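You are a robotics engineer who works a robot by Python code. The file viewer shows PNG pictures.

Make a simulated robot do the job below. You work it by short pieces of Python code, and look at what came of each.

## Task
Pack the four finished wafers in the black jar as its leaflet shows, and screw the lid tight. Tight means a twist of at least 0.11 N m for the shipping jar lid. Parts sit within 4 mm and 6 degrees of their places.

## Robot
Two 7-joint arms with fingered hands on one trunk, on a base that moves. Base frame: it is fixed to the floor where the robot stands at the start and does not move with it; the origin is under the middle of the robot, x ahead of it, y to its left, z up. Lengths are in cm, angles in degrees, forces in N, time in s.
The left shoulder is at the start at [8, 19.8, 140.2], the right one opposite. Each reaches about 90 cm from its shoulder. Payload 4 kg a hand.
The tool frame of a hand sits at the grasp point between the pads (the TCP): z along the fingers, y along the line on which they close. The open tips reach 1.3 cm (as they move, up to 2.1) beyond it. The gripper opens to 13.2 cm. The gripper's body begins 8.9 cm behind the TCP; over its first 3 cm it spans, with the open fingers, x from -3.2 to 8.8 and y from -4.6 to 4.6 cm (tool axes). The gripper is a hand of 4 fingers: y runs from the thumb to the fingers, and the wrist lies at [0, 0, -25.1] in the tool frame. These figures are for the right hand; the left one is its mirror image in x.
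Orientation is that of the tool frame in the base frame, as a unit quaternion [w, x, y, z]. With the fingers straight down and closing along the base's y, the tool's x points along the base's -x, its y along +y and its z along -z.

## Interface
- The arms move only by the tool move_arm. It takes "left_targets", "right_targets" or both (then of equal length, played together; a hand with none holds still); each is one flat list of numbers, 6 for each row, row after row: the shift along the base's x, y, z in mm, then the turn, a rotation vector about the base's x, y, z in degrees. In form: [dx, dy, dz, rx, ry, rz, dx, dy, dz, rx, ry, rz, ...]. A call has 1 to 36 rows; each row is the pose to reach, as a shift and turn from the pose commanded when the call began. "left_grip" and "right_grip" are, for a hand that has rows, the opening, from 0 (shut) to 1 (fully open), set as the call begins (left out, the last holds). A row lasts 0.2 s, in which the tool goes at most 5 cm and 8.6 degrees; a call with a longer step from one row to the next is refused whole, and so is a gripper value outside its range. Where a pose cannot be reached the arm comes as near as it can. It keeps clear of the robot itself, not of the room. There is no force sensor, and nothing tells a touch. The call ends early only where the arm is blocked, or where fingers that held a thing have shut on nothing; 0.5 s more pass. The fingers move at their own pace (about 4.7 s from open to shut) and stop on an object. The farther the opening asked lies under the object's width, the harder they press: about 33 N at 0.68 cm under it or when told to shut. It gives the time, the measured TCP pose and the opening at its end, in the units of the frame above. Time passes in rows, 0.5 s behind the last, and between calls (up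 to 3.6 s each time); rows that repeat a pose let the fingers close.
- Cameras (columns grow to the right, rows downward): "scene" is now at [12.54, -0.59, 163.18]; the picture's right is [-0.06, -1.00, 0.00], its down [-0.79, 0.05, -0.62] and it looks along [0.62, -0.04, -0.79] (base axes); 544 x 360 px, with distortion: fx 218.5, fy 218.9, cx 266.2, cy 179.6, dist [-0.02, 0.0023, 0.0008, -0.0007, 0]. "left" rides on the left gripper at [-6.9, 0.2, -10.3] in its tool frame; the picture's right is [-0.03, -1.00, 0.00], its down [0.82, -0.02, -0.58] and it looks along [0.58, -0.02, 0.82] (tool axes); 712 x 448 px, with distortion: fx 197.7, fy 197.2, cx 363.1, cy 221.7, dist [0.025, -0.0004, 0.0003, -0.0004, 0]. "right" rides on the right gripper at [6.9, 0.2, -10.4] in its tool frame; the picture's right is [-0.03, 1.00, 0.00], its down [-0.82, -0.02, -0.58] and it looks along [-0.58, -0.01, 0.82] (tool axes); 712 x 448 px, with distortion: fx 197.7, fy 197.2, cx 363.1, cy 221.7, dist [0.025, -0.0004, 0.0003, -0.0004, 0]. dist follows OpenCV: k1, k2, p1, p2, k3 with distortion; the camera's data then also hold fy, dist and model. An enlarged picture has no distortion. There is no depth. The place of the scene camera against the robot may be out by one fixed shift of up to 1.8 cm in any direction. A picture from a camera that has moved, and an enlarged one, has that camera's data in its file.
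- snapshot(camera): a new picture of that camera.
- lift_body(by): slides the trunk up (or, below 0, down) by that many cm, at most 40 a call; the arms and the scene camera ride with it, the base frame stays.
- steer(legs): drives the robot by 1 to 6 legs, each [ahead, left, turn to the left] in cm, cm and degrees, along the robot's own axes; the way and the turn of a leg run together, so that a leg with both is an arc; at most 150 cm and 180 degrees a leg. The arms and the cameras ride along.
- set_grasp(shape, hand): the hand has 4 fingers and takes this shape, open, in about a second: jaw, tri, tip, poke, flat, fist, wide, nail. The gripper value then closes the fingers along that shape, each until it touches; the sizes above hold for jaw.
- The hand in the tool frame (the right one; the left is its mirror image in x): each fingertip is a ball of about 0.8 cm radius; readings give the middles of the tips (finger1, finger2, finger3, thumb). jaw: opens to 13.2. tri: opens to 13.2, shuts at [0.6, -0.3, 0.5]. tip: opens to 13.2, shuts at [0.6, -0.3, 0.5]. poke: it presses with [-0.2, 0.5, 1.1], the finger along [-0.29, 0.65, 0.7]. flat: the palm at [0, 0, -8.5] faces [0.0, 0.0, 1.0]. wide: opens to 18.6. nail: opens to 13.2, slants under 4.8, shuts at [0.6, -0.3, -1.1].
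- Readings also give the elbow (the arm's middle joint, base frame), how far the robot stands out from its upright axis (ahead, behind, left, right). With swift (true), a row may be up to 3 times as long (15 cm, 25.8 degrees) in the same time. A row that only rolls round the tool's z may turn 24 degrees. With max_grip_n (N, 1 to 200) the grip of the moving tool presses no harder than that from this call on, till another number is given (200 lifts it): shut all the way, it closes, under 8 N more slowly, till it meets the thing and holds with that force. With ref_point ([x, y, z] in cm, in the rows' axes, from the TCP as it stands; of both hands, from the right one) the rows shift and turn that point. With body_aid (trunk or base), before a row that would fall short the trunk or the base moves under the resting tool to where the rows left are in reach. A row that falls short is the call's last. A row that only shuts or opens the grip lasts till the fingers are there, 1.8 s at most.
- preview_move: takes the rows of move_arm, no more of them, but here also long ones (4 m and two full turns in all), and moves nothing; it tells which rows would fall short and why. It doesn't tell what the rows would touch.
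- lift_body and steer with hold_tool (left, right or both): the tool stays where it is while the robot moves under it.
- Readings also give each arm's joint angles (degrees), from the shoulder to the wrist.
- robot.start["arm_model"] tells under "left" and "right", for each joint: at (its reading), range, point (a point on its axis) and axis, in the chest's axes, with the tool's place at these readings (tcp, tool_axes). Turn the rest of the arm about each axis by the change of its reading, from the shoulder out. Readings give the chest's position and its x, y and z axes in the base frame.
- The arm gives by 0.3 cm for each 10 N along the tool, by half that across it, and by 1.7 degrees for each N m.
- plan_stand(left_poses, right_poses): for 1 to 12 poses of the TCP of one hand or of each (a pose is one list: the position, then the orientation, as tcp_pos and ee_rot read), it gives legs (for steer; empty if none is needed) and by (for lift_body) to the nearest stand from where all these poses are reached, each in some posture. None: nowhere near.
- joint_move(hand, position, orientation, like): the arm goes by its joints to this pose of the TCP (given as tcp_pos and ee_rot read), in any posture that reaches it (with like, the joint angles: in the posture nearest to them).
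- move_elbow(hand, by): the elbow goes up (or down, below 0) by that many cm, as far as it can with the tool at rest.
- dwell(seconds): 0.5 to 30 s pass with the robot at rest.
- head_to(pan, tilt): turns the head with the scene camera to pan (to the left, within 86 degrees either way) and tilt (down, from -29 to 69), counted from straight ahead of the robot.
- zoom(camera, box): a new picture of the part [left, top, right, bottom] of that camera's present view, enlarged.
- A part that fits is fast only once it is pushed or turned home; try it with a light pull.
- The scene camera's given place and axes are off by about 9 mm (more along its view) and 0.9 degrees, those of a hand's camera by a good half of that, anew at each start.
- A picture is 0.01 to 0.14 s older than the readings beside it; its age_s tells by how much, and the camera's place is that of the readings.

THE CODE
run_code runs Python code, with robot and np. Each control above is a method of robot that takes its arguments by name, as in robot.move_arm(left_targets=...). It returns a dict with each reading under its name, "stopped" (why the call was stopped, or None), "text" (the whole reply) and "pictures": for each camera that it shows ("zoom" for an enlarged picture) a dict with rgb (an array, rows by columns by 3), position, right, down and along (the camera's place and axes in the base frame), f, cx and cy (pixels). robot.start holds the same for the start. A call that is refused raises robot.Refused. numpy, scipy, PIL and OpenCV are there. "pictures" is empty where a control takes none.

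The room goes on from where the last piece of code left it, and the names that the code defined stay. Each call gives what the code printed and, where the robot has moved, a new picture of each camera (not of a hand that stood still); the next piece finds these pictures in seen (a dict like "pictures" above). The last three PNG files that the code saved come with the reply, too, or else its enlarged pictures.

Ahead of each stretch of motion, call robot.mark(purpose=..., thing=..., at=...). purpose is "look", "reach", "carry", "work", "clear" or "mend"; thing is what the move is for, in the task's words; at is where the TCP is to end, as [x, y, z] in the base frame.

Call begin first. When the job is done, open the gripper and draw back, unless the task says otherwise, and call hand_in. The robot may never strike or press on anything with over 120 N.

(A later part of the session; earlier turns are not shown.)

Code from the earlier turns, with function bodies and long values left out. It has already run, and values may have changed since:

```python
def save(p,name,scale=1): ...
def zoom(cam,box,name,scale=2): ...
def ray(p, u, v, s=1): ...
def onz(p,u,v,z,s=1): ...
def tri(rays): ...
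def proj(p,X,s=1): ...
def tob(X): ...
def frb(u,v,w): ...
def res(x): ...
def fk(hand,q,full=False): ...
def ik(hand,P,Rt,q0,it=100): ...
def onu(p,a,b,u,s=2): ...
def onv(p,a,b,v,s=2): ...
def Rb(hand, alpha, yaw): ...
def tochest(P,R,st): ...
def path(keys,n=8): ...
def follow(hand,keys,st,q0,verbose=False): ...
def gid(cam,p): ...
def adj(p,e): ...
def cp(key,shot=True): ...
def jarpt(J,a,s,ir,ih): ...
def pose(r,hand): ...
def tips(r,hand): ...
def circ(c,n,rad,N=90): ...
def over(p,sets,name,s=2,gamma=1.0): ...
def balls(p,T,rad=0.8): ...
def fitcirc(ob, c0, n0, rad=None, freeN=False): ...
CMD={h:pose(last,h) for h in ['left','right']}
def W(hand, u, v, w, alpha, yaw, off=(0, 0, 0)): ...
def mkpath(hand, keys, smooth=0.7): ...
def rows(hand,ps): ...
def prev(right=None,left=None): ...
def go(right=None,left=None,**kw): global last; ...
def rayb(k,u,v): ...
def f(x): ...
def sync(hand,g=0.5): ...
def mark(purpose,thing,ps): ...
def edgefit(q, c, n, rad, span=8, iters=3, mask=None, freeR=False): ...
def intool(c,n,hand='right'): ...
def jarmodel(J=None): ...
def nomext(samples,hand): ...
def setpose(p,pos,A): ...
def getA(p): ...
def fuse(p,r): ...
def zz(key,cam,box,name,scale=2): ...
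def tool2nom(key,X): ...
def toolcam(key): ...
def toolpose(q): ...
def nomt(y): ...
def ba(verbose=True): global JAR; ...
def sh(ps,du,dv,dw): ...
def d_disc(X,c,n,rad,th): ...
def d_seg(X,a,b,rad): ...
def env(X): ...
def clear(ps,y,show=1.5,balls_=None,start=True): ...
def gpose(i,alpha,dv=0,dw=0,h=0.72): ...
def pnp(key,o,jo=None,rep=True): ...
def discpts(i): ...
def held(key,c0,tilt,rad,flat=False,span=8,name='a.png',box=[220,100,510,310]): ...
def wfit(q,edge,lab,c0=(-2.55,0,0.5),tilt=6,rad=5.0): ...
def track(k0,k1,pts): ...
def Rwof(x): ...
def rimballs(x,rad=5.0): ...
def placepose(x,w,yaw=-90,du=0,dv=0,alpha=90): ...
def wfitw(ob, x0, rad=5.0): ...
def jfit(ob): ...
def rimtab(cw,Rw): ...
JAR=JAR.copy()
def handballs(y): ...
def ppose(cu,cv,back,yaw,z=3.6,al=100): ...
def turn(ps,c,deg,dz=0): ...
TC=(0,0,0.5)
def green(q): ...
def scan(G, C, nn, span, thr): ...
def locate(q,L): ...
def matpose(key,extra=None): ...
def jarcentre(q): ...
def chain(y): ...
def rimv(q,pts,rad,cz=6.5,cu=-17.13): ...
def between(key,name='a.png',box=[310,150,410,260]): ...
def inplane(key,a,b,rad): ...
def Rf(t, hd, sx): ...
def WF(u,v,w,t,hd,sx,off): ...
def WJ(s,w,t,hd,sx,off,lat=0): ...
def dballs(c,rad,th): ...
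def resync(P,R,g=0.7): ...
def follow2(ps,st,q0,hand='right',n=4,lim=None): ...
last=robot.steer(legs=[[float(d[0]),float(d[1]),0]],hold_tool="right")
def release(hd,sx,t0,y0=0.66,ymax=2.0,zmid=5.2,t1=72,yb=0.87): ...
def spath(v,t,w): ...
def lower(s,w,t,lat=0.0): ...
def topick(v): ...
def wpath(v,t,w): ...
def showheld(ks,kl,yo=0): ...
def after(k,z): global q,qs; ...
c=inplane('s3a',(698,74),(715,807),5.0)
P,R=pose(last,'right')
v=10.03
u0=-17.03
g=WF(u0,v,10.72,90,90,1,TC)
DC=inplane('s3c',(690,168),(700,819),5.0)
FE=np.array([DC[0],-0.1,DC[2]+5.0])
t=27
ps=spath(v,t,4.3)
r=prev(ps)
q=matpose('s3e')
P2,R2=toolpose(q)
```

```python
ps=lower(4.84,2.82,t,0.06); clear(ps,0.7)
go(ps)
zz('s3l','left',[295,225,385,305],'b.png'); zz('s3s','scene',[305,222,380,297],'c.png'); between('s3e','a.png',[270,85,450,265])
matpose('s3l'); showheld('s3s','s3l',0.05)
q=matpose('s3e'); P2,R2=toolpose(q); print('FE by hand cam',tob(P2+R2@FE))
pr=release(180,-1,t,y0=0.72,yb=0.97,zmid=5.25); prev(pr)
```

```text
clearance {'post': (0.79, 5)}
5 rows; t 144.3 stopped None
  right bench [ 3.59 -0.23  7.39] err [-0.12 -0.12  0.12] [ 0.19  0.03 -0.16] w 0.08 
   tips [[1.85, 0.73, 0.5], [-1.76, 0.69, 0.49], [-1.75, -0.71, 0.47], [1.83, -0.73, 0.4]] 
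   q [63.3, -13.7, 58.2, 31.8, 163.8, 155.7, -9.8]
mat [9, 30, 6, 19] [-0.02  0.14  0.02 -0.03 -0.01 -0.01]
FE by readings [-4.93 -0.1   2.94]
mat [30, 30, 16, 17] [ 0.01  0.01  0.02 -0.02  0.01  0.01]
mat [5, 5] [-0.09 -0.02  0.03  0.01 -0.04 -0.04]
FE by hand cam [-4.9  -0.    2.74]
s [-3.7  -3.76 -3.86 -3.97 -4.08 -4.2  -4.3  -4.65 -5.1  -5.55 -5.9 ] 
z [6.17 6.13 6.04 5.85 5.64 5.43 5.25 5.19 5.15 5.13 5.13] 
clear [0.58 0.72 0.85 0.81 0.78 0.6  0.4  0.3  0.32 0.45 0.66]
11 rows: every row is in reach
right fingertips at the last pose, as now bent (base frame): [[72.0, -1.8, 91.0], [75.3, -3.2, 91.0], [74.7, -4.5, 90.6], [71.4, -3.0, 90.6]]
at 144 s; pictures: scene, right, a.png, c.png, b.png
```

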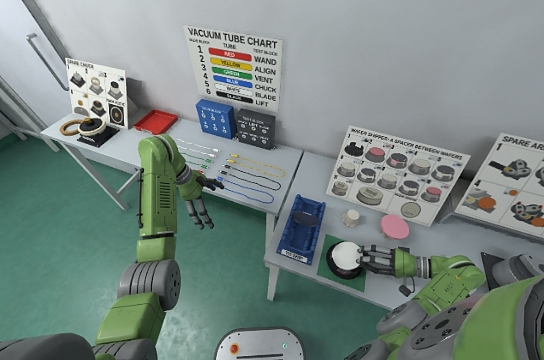

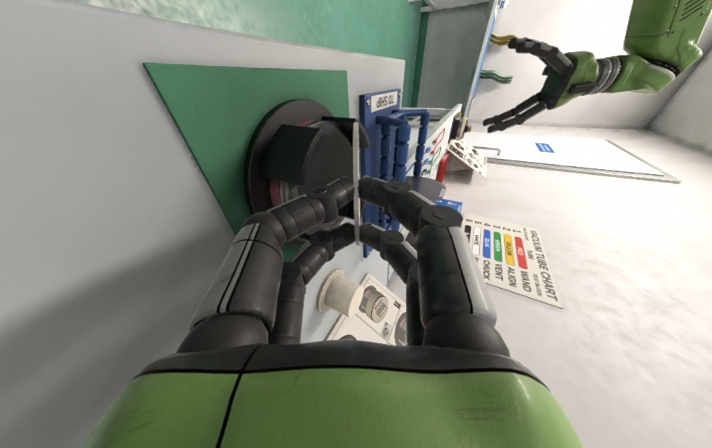

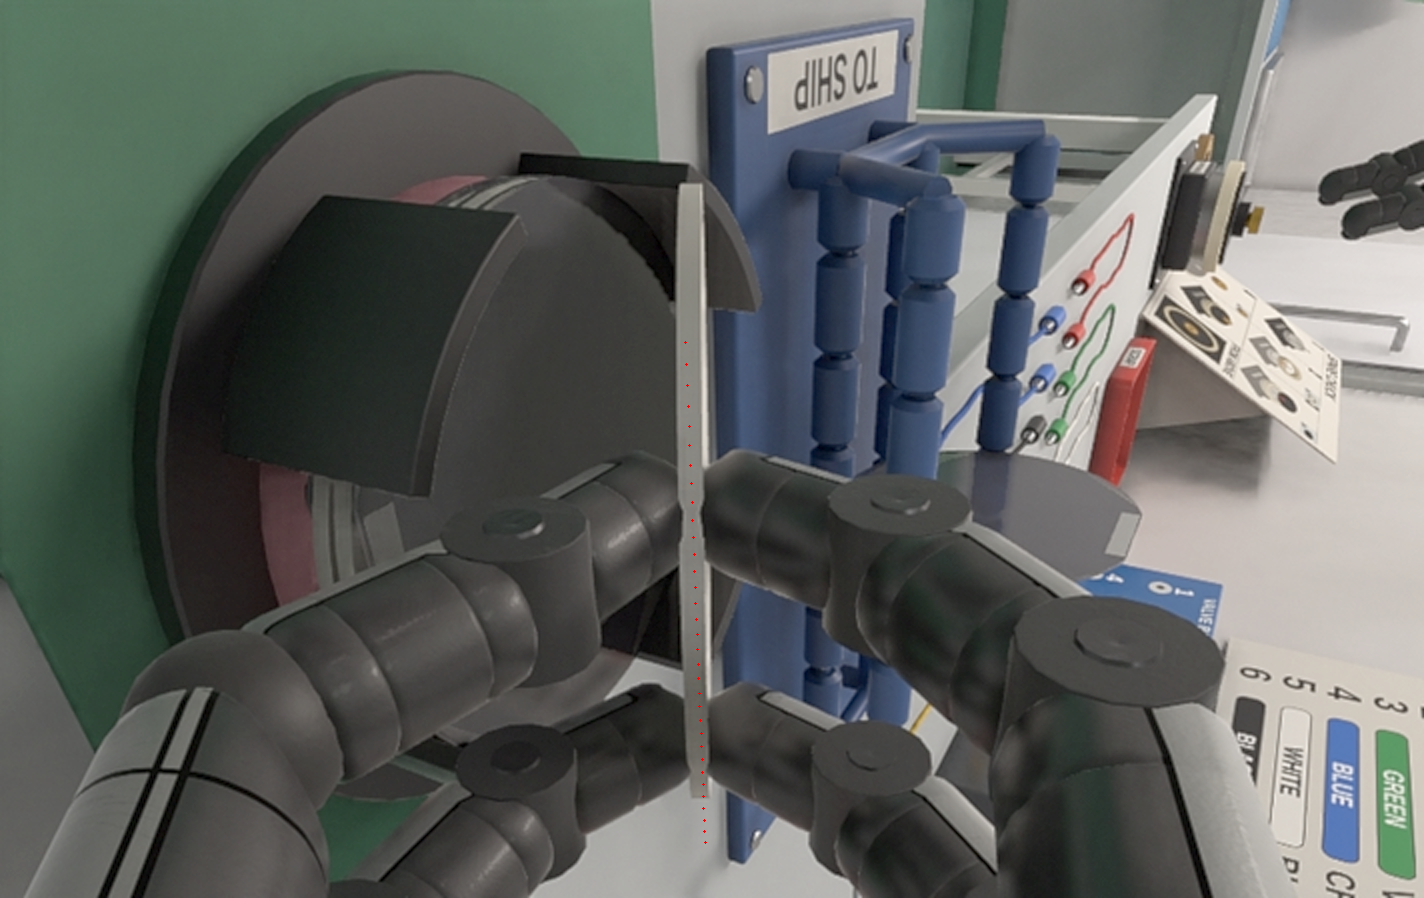

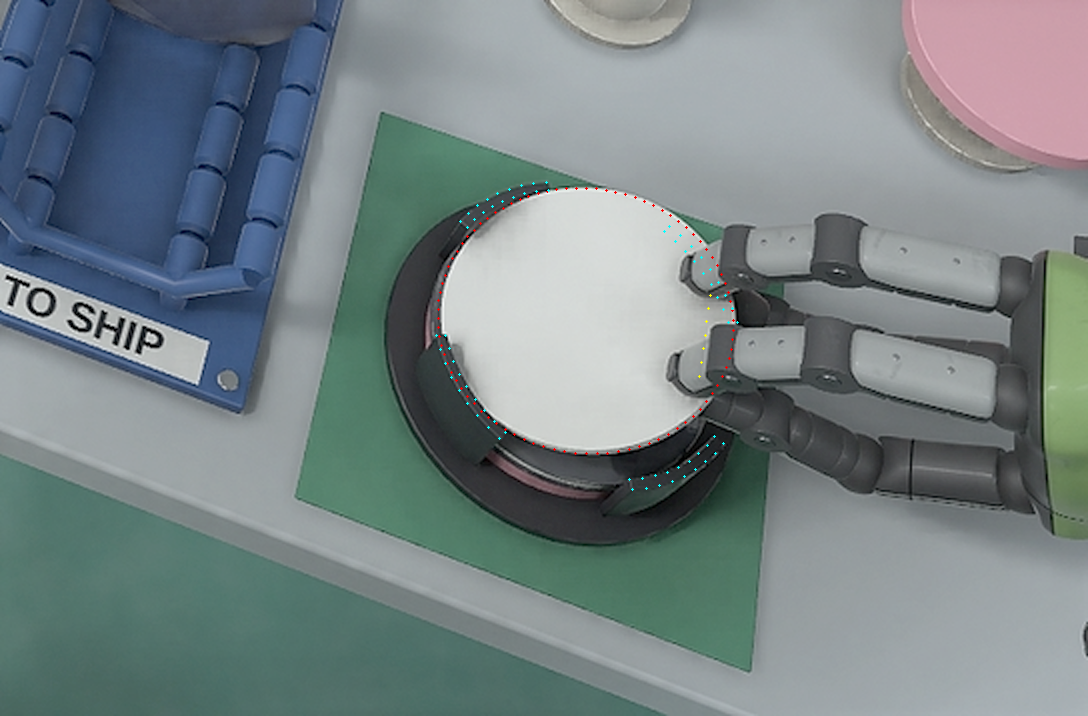

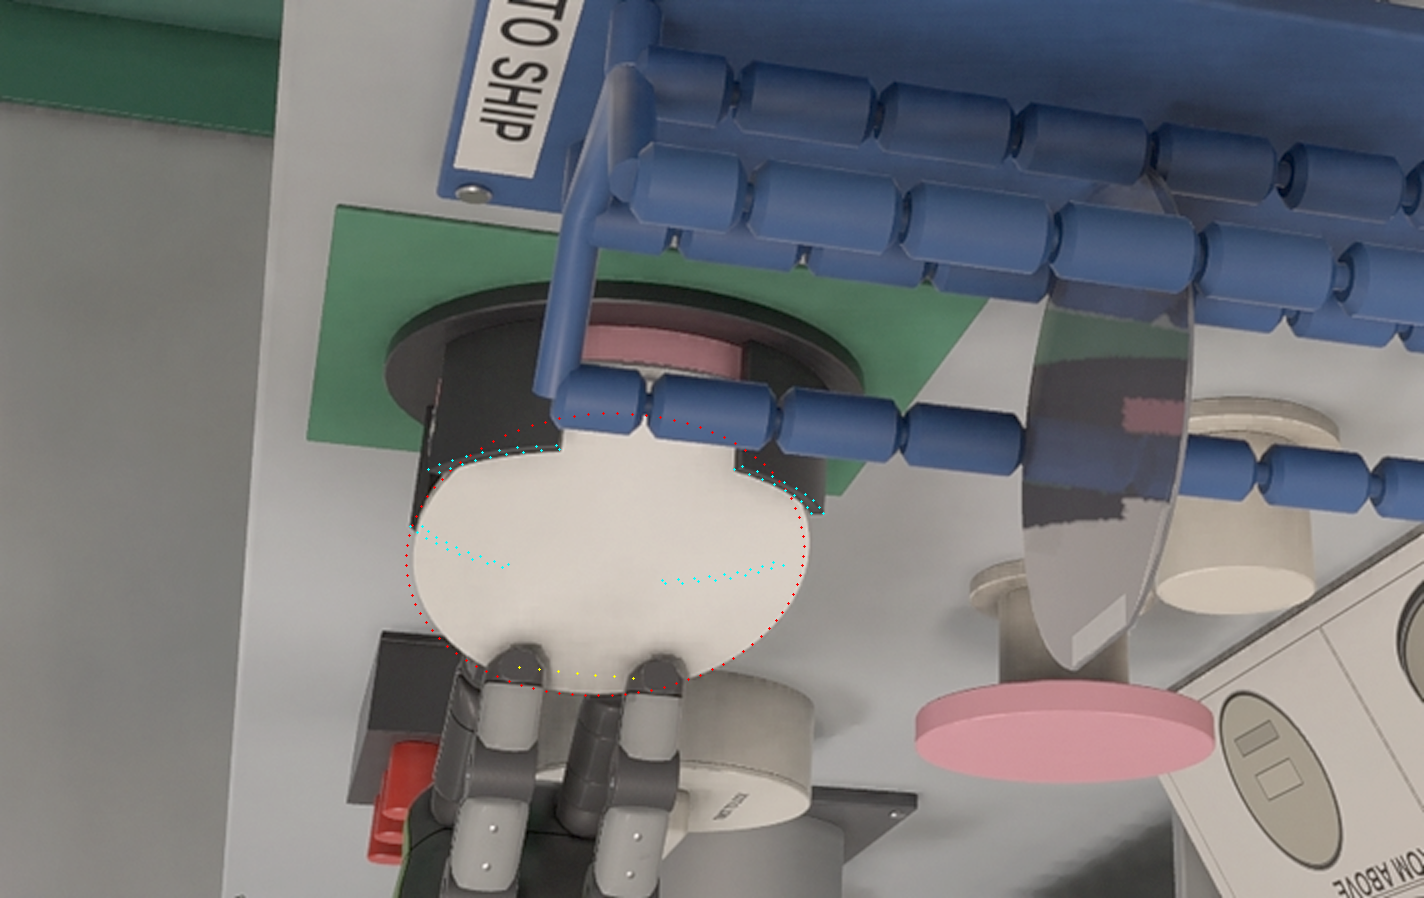

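```python
pr=[sh(p_,du,0,dw) for p_,du,dw in zip(pr,[-0.06,-0.05,-0.03]+[0]*8,[-0.08,-0.08,-0.05]+[0]*8)]
mark("clear","spacer",pr); go(pr,right_grip=2.4/13.2); after('s3',2.9)
```

```text
11 rows; t 146.9 stopped None
  right bench [ 4.14 -0.13  6.41] err [-0.04 -0.02  0.19] [ 0.19  0.4  -0.08] w 2.45 
   tips [[1.86, 2.0, 0.46], [-1.78, 2.03, 0.47], [-1.83, -1.99, 0.53], [1.89, -1.98, 0.47]] 
   q [43.6, -36.7, 66.8, 68.8, 150.3, 131.1, 26.7]
mat [16, 17, 8] [ 0.03 -0.11  0.09  0.02  0.01 -0.  ]
jar centre [-0.02  0.04  6.4 ] 37 0.54
mat [30, 30, 19, 24] [ 0.01  0.01  0.02 -0.01  0.01  0.01]
jar centre [ 0.05 -0.01  6.36] 72 0.18
at 147 s; pictures: scene, right, a.png, c.png
```

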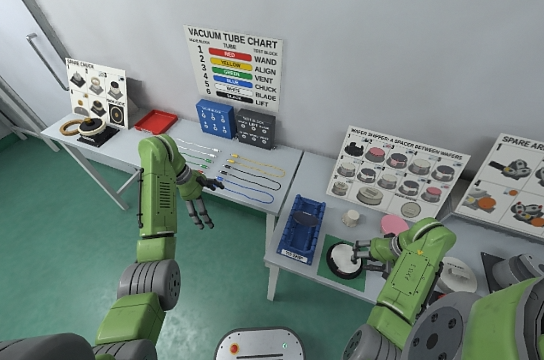

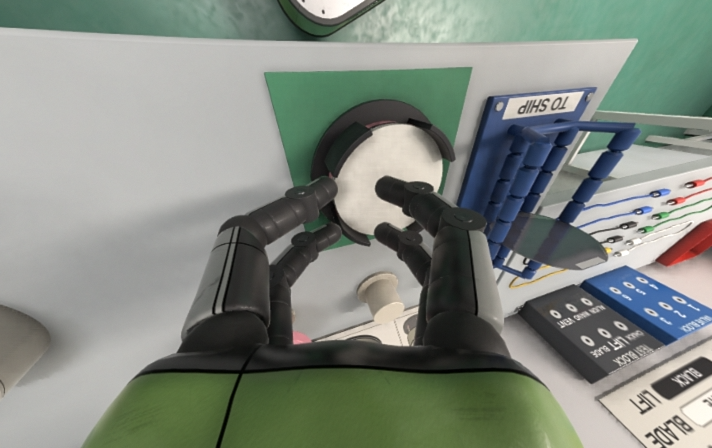

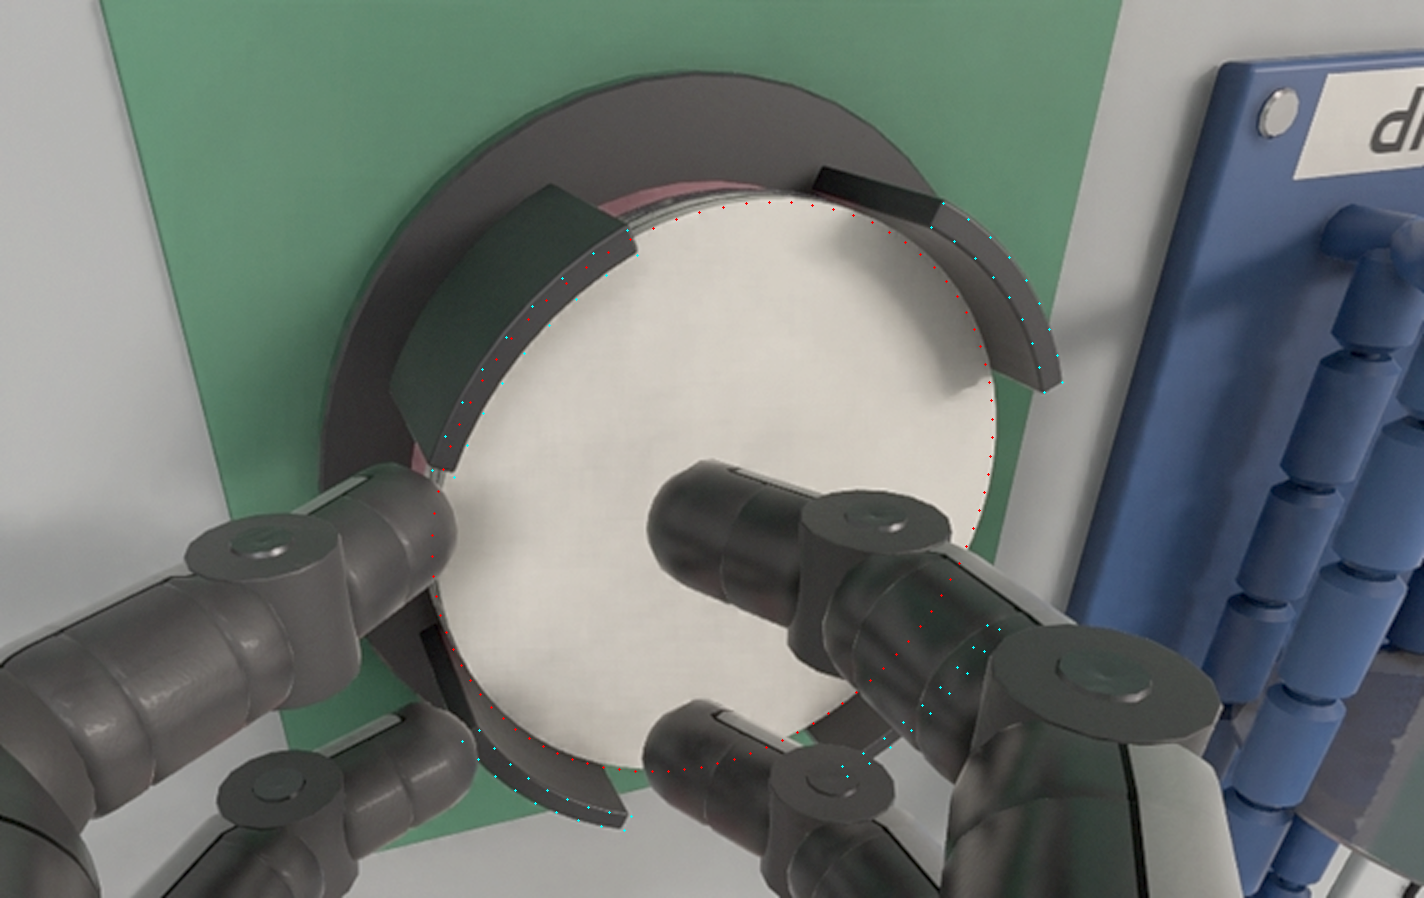

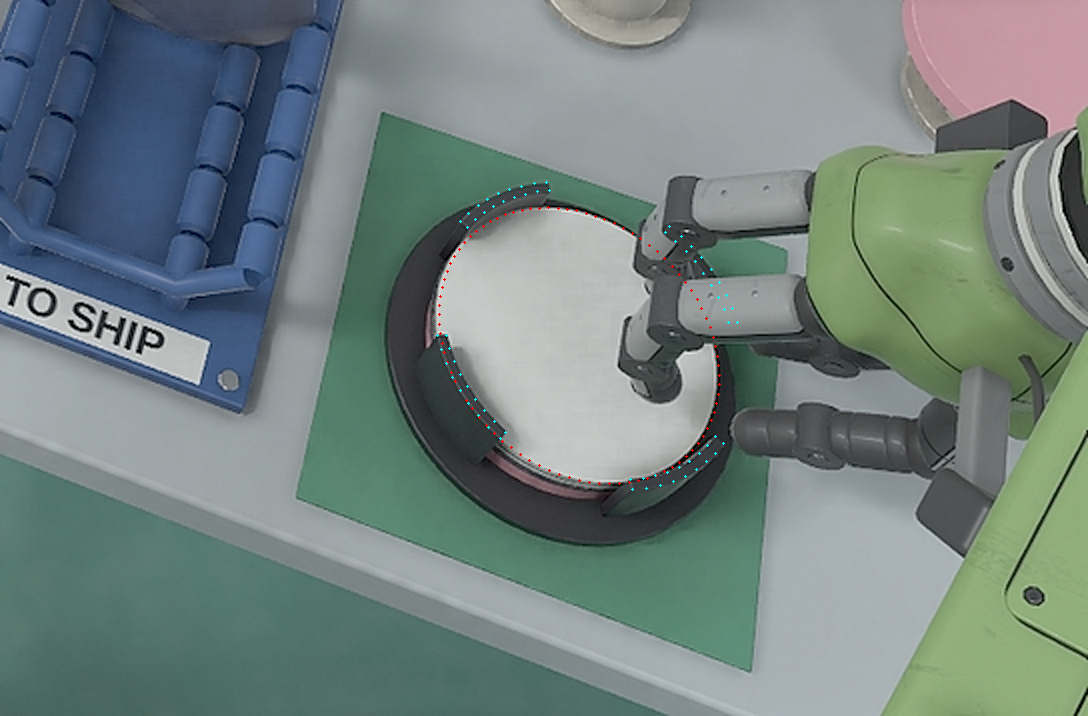

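```python
v=7.15; u0=-17.05
g=WF(u0,v,10.72,90,90,1,TC)
ps=mkpath('right',[(WF(2.5,0.5,9.5,78,190,-1,TC),2.4),(WF(-8,v*0.6,14.3,88,245,-1,TC),3.2),(WF(u0,v,14.0,90,90,1,TC),2.8),(g,0.8)])
clear(ps,1.5); r=prev(ps); assert 'every row' in r['text']
mark("reach","wafer",ps); go(ps,right_grip=1.4/13.2)
between('w4a','a.png',[280,90,440,260])
```

```text
clearance {'disc4': (0.55, 19), 'post': (0.59, 1)}
19 rows: every row is in reach
right fingertips at the last pose, as now bent (base frame): [[85.9, 12.4, 95.7], [87.3, 15.7, 95.7], [91.0, 14.2, 95.7], [89.5, 10.9, 95.7]]
19 rows; t 150.9 stopped None
  right bench [-17.3    7.03  11.29] err [-0.25 -0.12  0.07] [-0.13  0.22 -0.07] w 1.32 
   tips [[1.83, 1.5, 0.48], [-1.78, 1.36, 0.51], [-1.82, -1.46, 0.53], [1.81, -1.47, 0.61]] 
   q [-1.9, -17.2, 75.5, 43.6, 134.9, 127.4, -19.6]
at 151 s; pictures: scene, right, a.png
```

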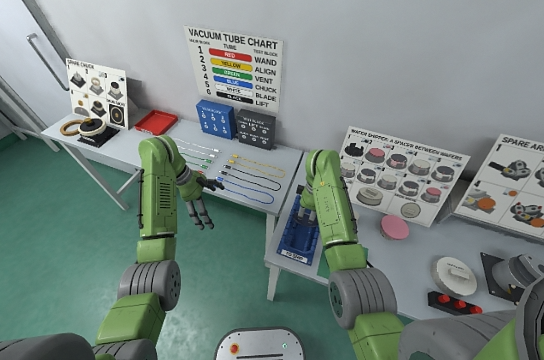

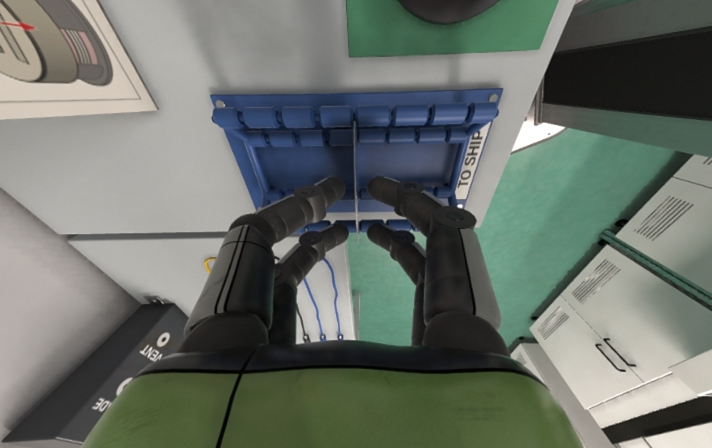

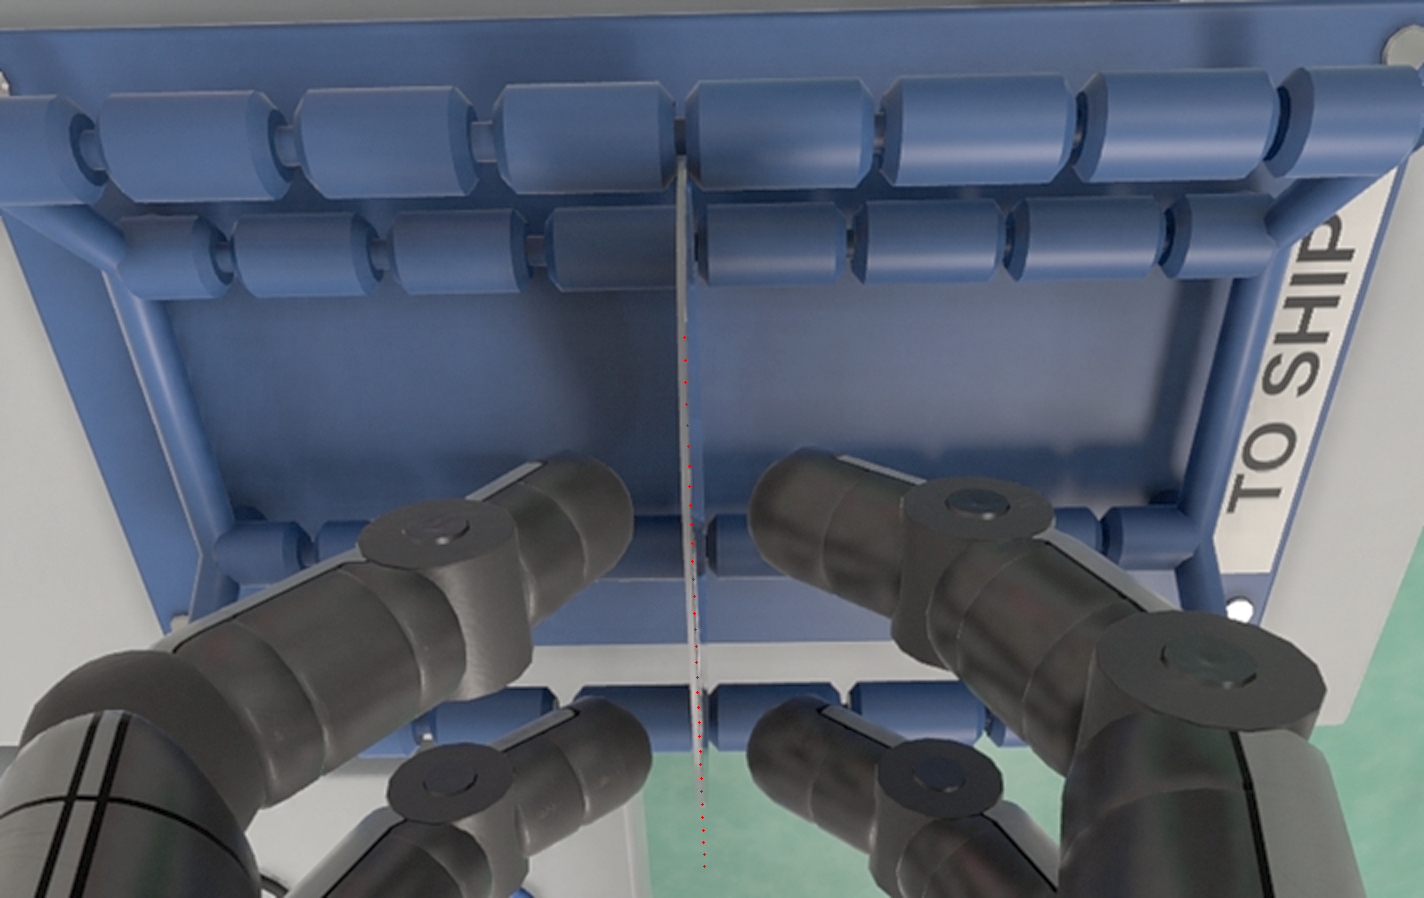

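```python
inplane('w4a',(681,156),(700,806),5.0)
v=7.22; u0=-16.95; g=WF(u0,v,10.67,90,90,1,TC)
go([g]*4,right_grip=0,max_grip_n=10)
assert last['right_gripper_width']<0.1
mark("carry","wafer",[WJ(4.88,3.0,25,180,-1,FE)])
go([WF(u0,v,z,90,90,1,TC) for z in (11.2,12.0,12.85)])
between('w4c','a.png',[280,90,440,260]); zz('w4d','right',[340,225,380,255],'b.png')
```

```text
centre in tool x,z [0.12 4.78] tangent points [ 5.07 -0.18  5.48 -3.64 -0.08  1.48]
4 rows; t 152.2 stopped None
  right bench [-17.13   7.15  11.16] err [-0.18 -0.07 -0.01] [-0.13  0.22 -0.01] w 0.0 
   tips [[1.83, 0.59, 0.5], [-1.7, 0.59, 0.41], [-1.76, -0.61, 0.41], [1.81, -0.48, 0.49]] 
   q [-1.7, -17.1, 75.3, 43.7, 135.0, 127.2, -19.7]
3 rows; t 153.4 stopped None
  right bench [-17.11   7.08  13.41] err [-0.16 -0.14  0.06] [-0.13  0.22 -0.07] w 0.0 
   tips [[1.83, 0.59, 0.5], [-1.7, 0.59, 0.41], [-1.76, -0.61, 0.41], [1.81, -0.48, 0.49]] 
   q [-1.8, -17.6, 78.9, 43.0, 132.5, 131.1, -22.1]
at 153 s; pictures: scene, right, a.png, b.png
```

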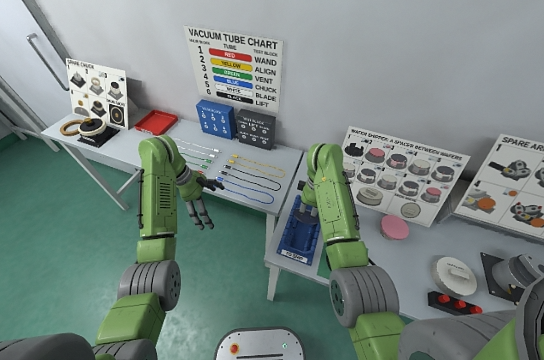

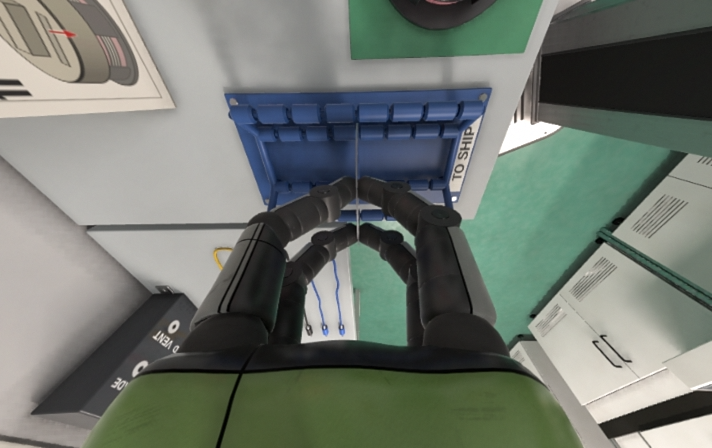

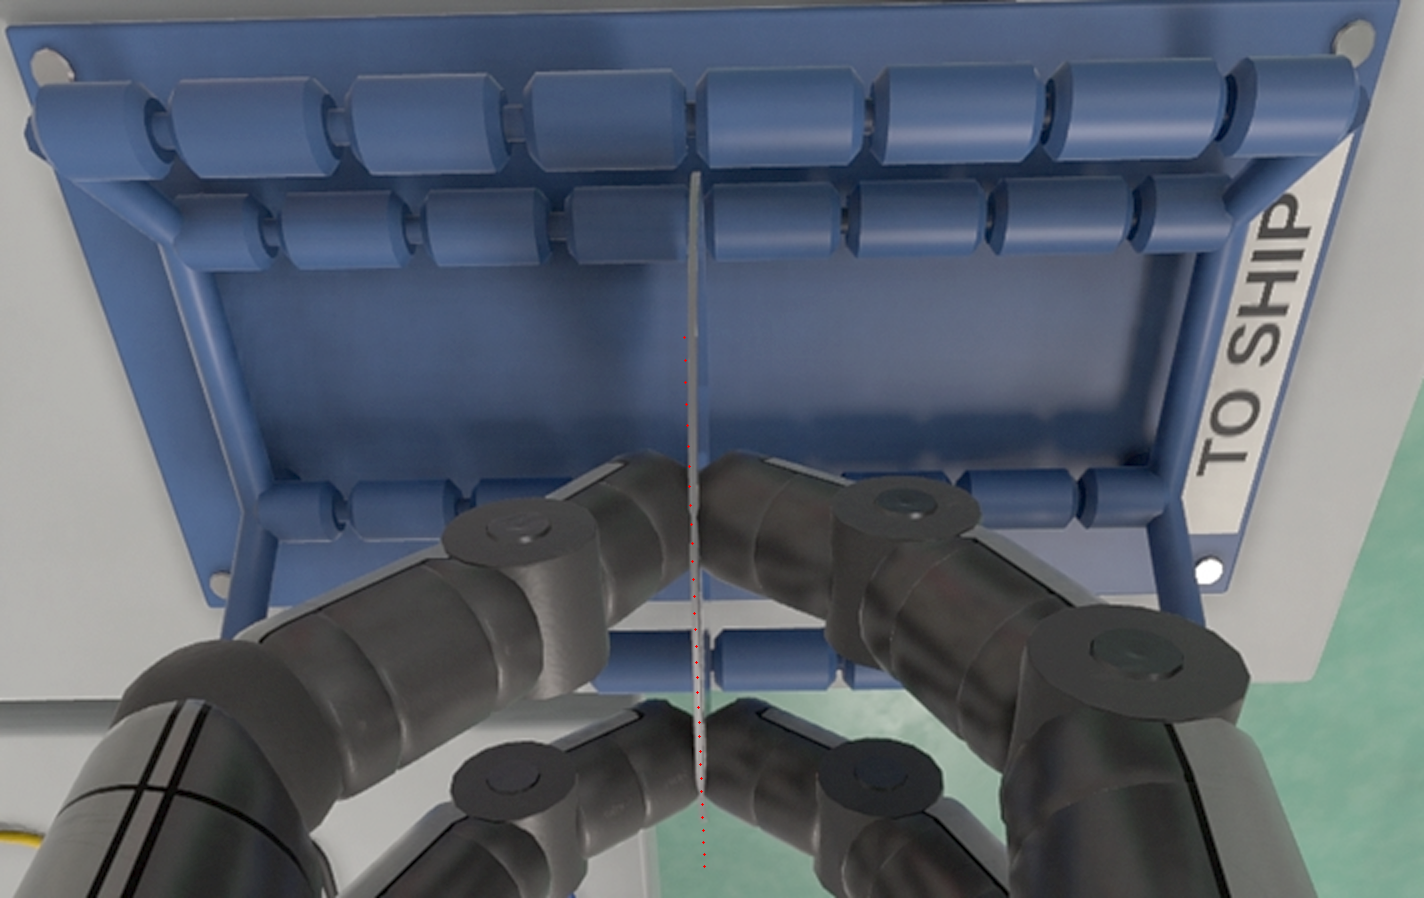

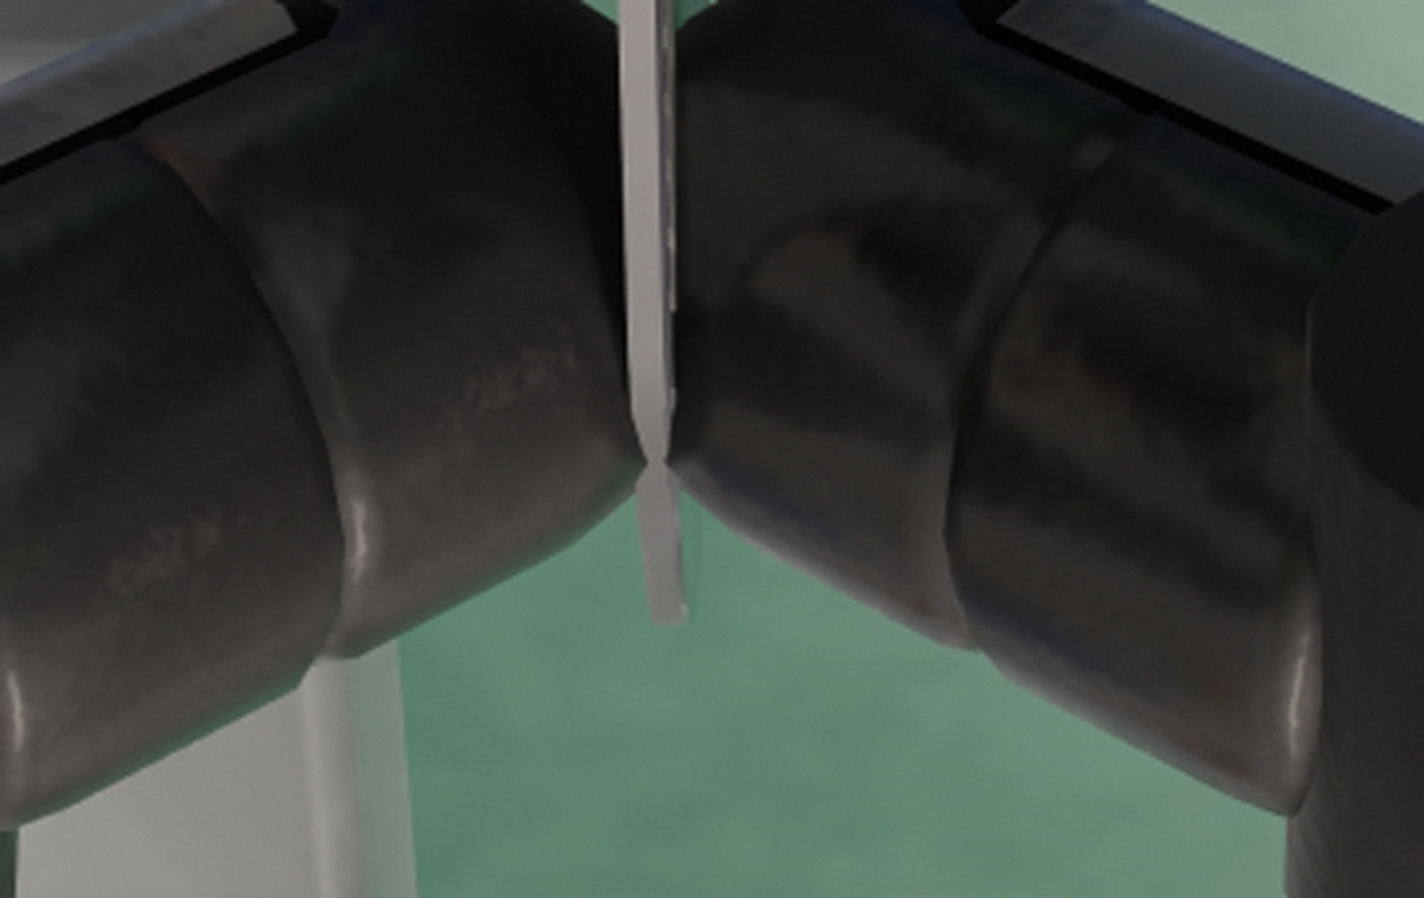

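```python
DC=inplane('w4c',(696,172),(703.5,823),5.0)
INRACK=[]; FE=np.array([DC[0],-0.08,DC[2]+5.0]); t=26
ps=wpath(v,t,4.3); clear(ps,0.7); clear(ps,0.7,balls_=dballs(DC,5.0,0.12),show=3); r=prev(ps); assert 'every row' in r['text']
go(ps)
between('w4e','a.png',[270,85,450,265]); zz('w4l','left',[295,225,385,305],'b.png'); zz('w4s','scene',[305,222,380,297],'c.png')
matpose('w4l'); showheld('w4s','w4l',0.0)
q=matpose('w4e'); P2,R2=toolpose(q); print('FE by hand cam',tob(P2+R2@FE),'cmd', tob(CMD['right'][0]+CMD['right'][1]@FE))
```

```text
centre in tool x,z [-0.06  4.57] tangent points [ 4.88  0.03  5.34 -3.76 -0.02  1.21]
clearance {}
clearance {'rail': (0.43, 1), 'post': (0.62, 23)}
23 rows: every row is in reach
right fingertips at the last pose, as now bent (base frame): [[72.1, -1.6, 93.9], [75.3, -3.2, 94.0], [75.1, -3.7, 92.9], [71.9, -2.1, 92.9]]
23 rows; t 158.4 stopped None
  right bench [ 3.85 -0.1   8.71] err [-0.05  0.    0.14] [ 0.16 -0.13 -0.13] w 0.0 
   tips [[1.83, 0.59, 0.5], [-1.7, 0.59, 0.41], [-1.76, -0.61, 0.41], [1.81, -0.48, 0.49]] 
   q [63.7, -14.8, 63.8, 26.5, 163.4, 156.6, -11.1]
mat [9, 30, 6, 19] [-0.01  0.2  -0.01 -0.02 -0.    0.03]
FE by readings [-4.71  0.08  4.42]
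mat [30, 30, 16, 13] [ 0.01  0.01  0.01 -0.02  0.01  0.  ]
mat [5, 4, 6] [-0.09 -0.04  0.03  0.02 -0.04 -0.03]
FE by hand cam [-4.8   0.08  4.27] cmd [-4.67  0.05  4.3 ]
at 158 s; pictures: scene, right, a.png, c.png, b.png
```

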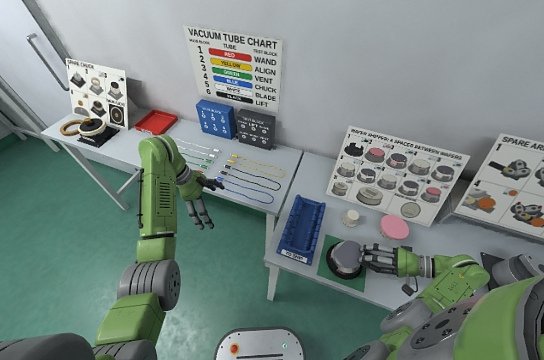

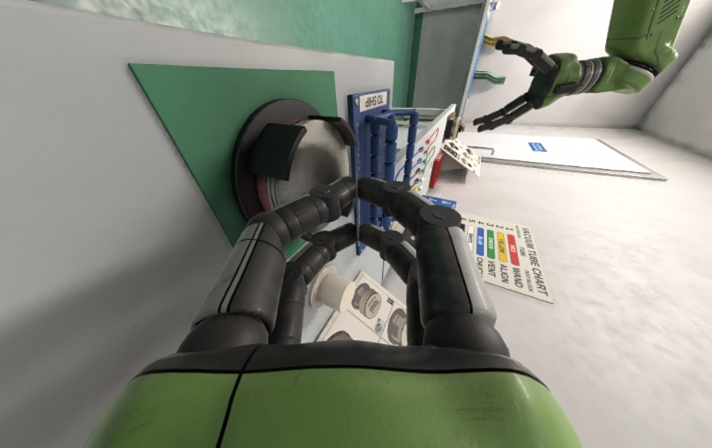

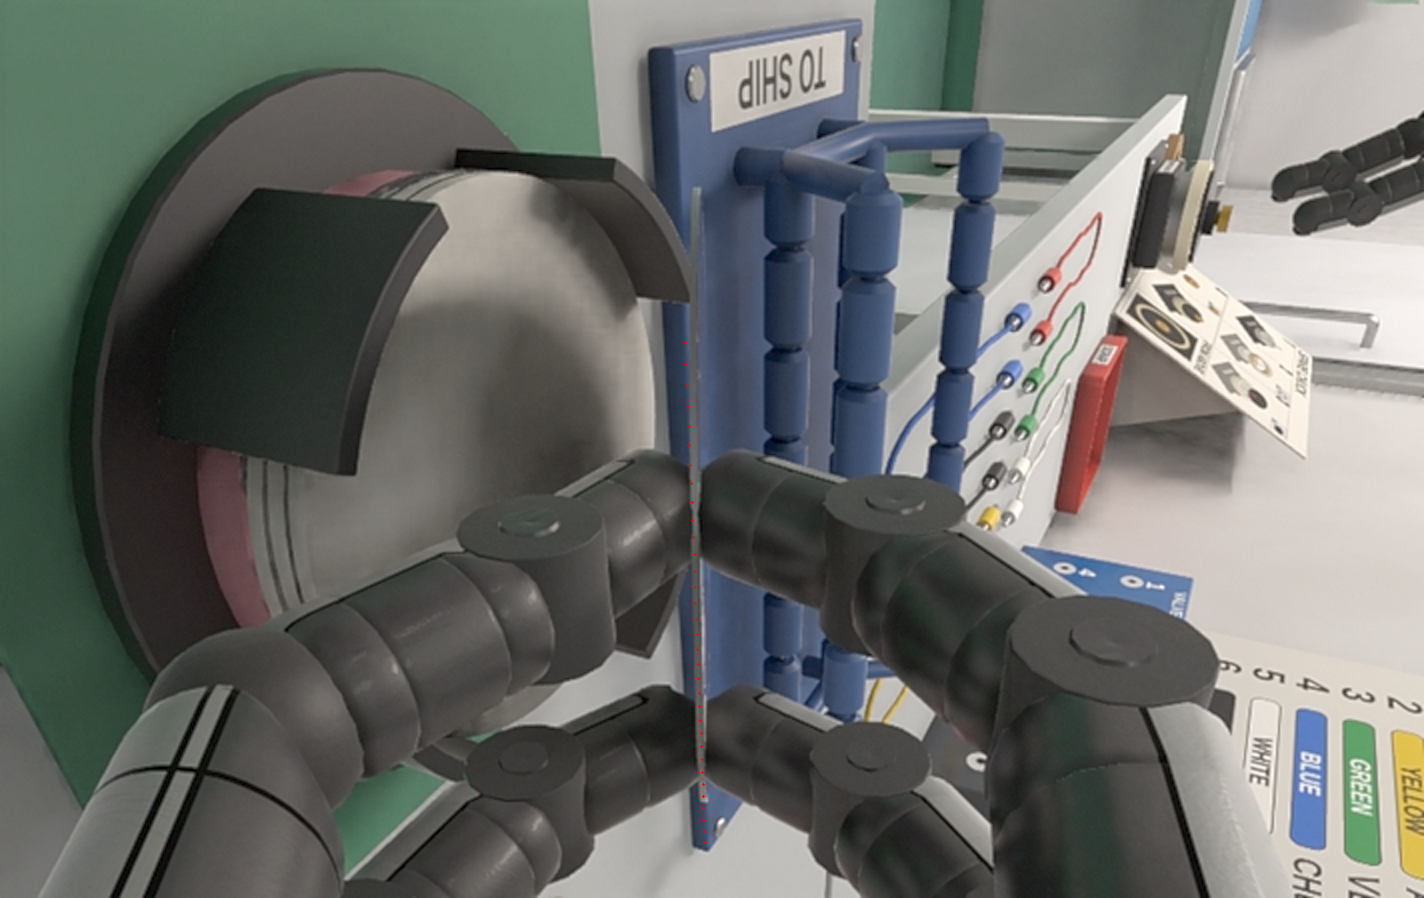

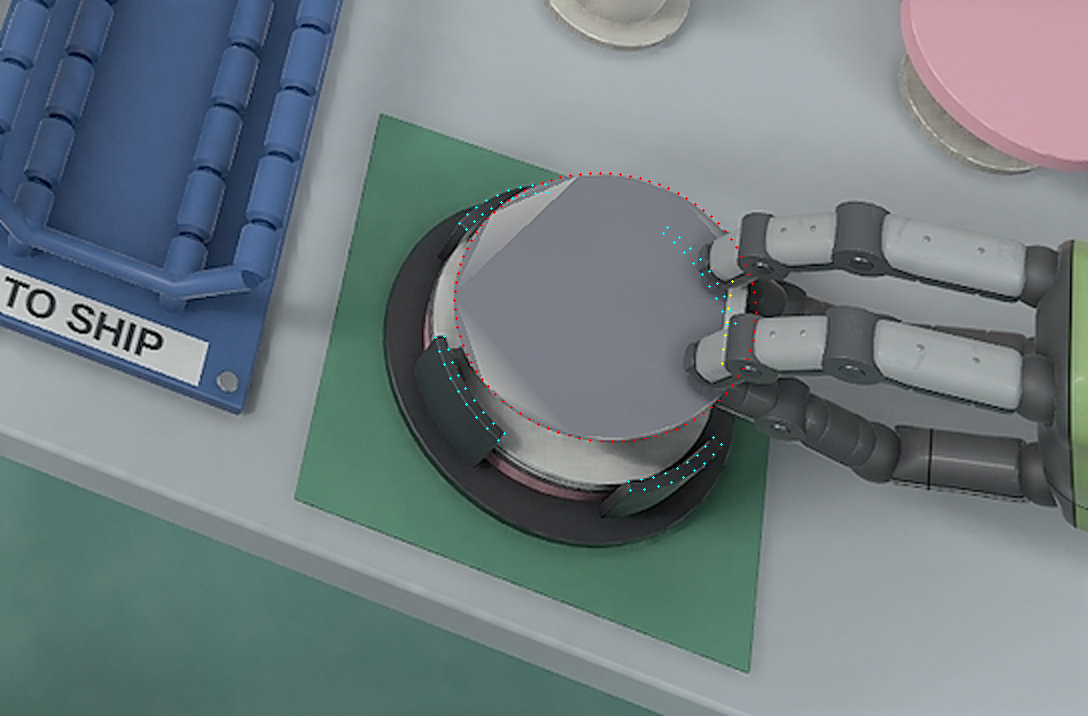

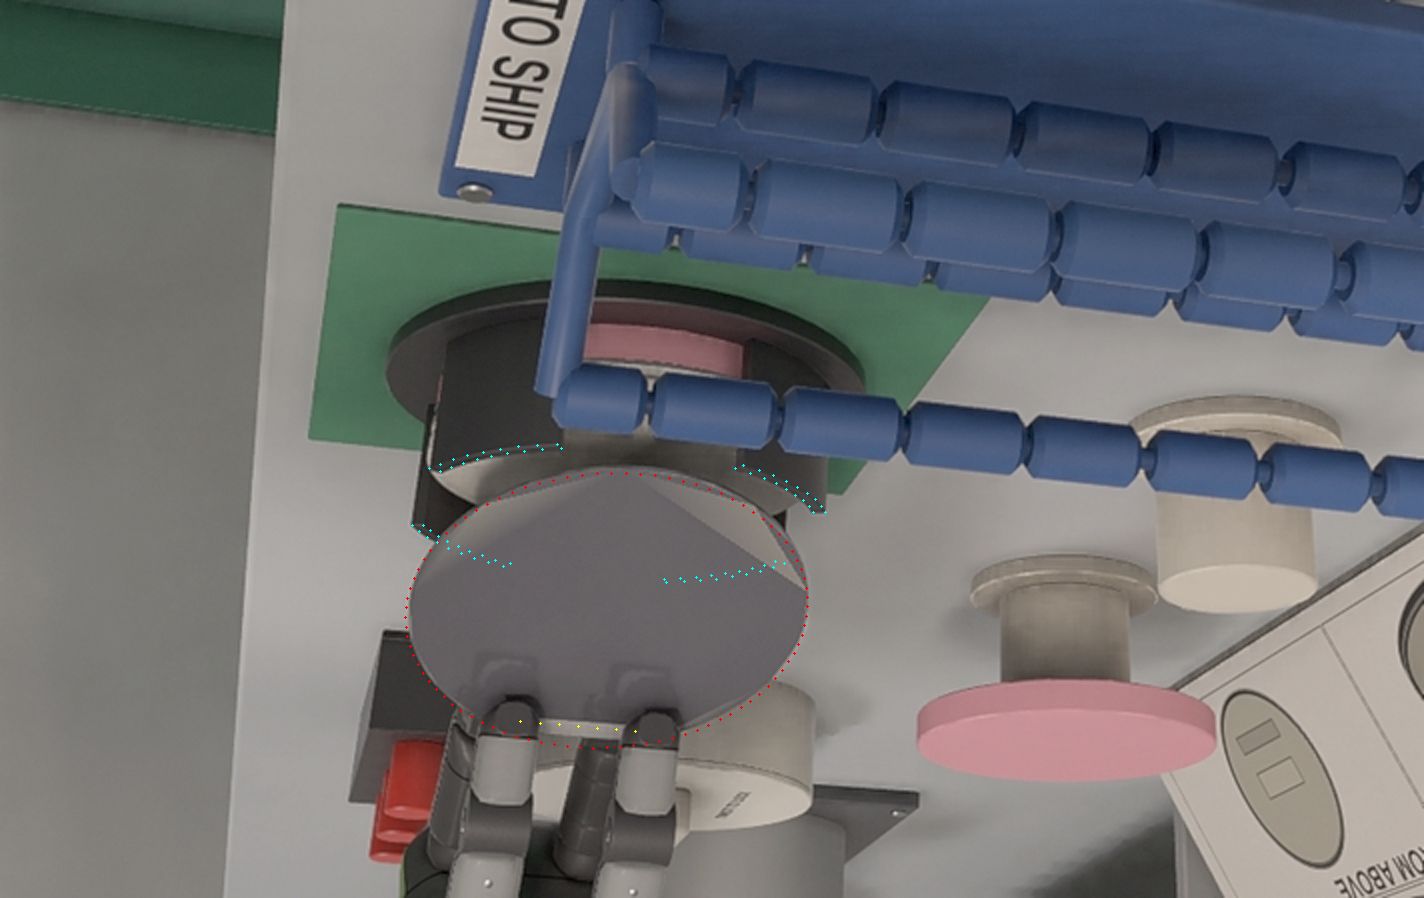

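```python
ps=lower(4.88,2.98,t,0.07); clear(ps,0.66)
go(ps)
between('w4e','b.png',[270,85,450,265]); q=matpose('w4e'); P2,R2=toolpose(q); fe=tob(P2+R2@FE); print('FE by hand cam',fe)
assert -5.02<fe[0]<-4.8 and abs(fe[1])<0.15 and fe[2]<3.1
pr=release(180,-1,t,zmid=5.25); r=prev(pr); assert 'every row' in r['text']
pr=[sh(p_,du,0,0) for p_,du in zip(pr,[-0.06,-0.05,-0.03]+[0]*8)]
mark("clear","wafer",pr); go(pr,right_grip=2.4/13.2); after('w4',3.0)
```

```text
clearance {'post': (0.74, 5)}
5 rows; t 159.8 stopped None
  right bench [ 3.73 -0.1   7.26] err [0.01 0.06 0.01] [ 0.13  0.03 -0.13] w 0.0 
   tips [[1.83, 0.59, 0.5], [-1.7, 0.59, 0.41], [-1.76, -0.61, 0.41], [1.81, -0.48, 0.49]] 
   q [63.6, -13.0, 58.0, 30.4, 163.8, 156.1, -10.7]
mat [6, 6] [-0.02 -0.02  0.02  0.01 -0.02 -0.02]
FE by hand cam [-4.94  0.    2.88]
s [-3.65 -3.71 -3.82 -3.94 -4.06 -4.19 -4.3  -4.65 -5.1  -5.55 -5.9 ] 
z [6.23 6.19 6.1  5.89 5.67 5.44 5.25 5.19 5.15 5.13 5.13] 
clear [0.56 0.71 0.86 0.84 0.8  0.6  0.39 0.29 0.3  0.44 0.64]
11 rows: every row is in reach
right fingertips at the last pose, as now bent (base frame): [[71.9, -1.9, 91.0], [75.2, -3.3, 91.1], [74.7, -4.4, 90.7], [71.5, -2.8, 90.6]]
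11 rows; t 162.3 stopped None
  right bench [ 4.11 -0.16  6.07] err [-0.08  0.01 -0.15] [ 0.36  0.07 -0.19] w 2.41 
   tips [[1.83, 2.02, 0.52], [-1.81, 1.99, 0.57], [-1.81, -2.04, 0.47], [1.87, -2.04, 0.39]] 
   q [43.6, -37.0, 67.0, 68.6, 150.4, 130.5, 26.9]
mat [18, 16, 8] [ 0.06 -0.03 -0.07  0.04  0.07  0.03]
jar centre [-0.03  0.04  6.4 ] 36 0.43
mat [30, 30, 19, 24] [ 0.01  0.01  0.02 -0.02  0.01  0.01]
jar centre [ 0.04 -0.02  6.36] 73 0.21
at 162 s; pictures: scene, right, b.png, a.png, c.png
```

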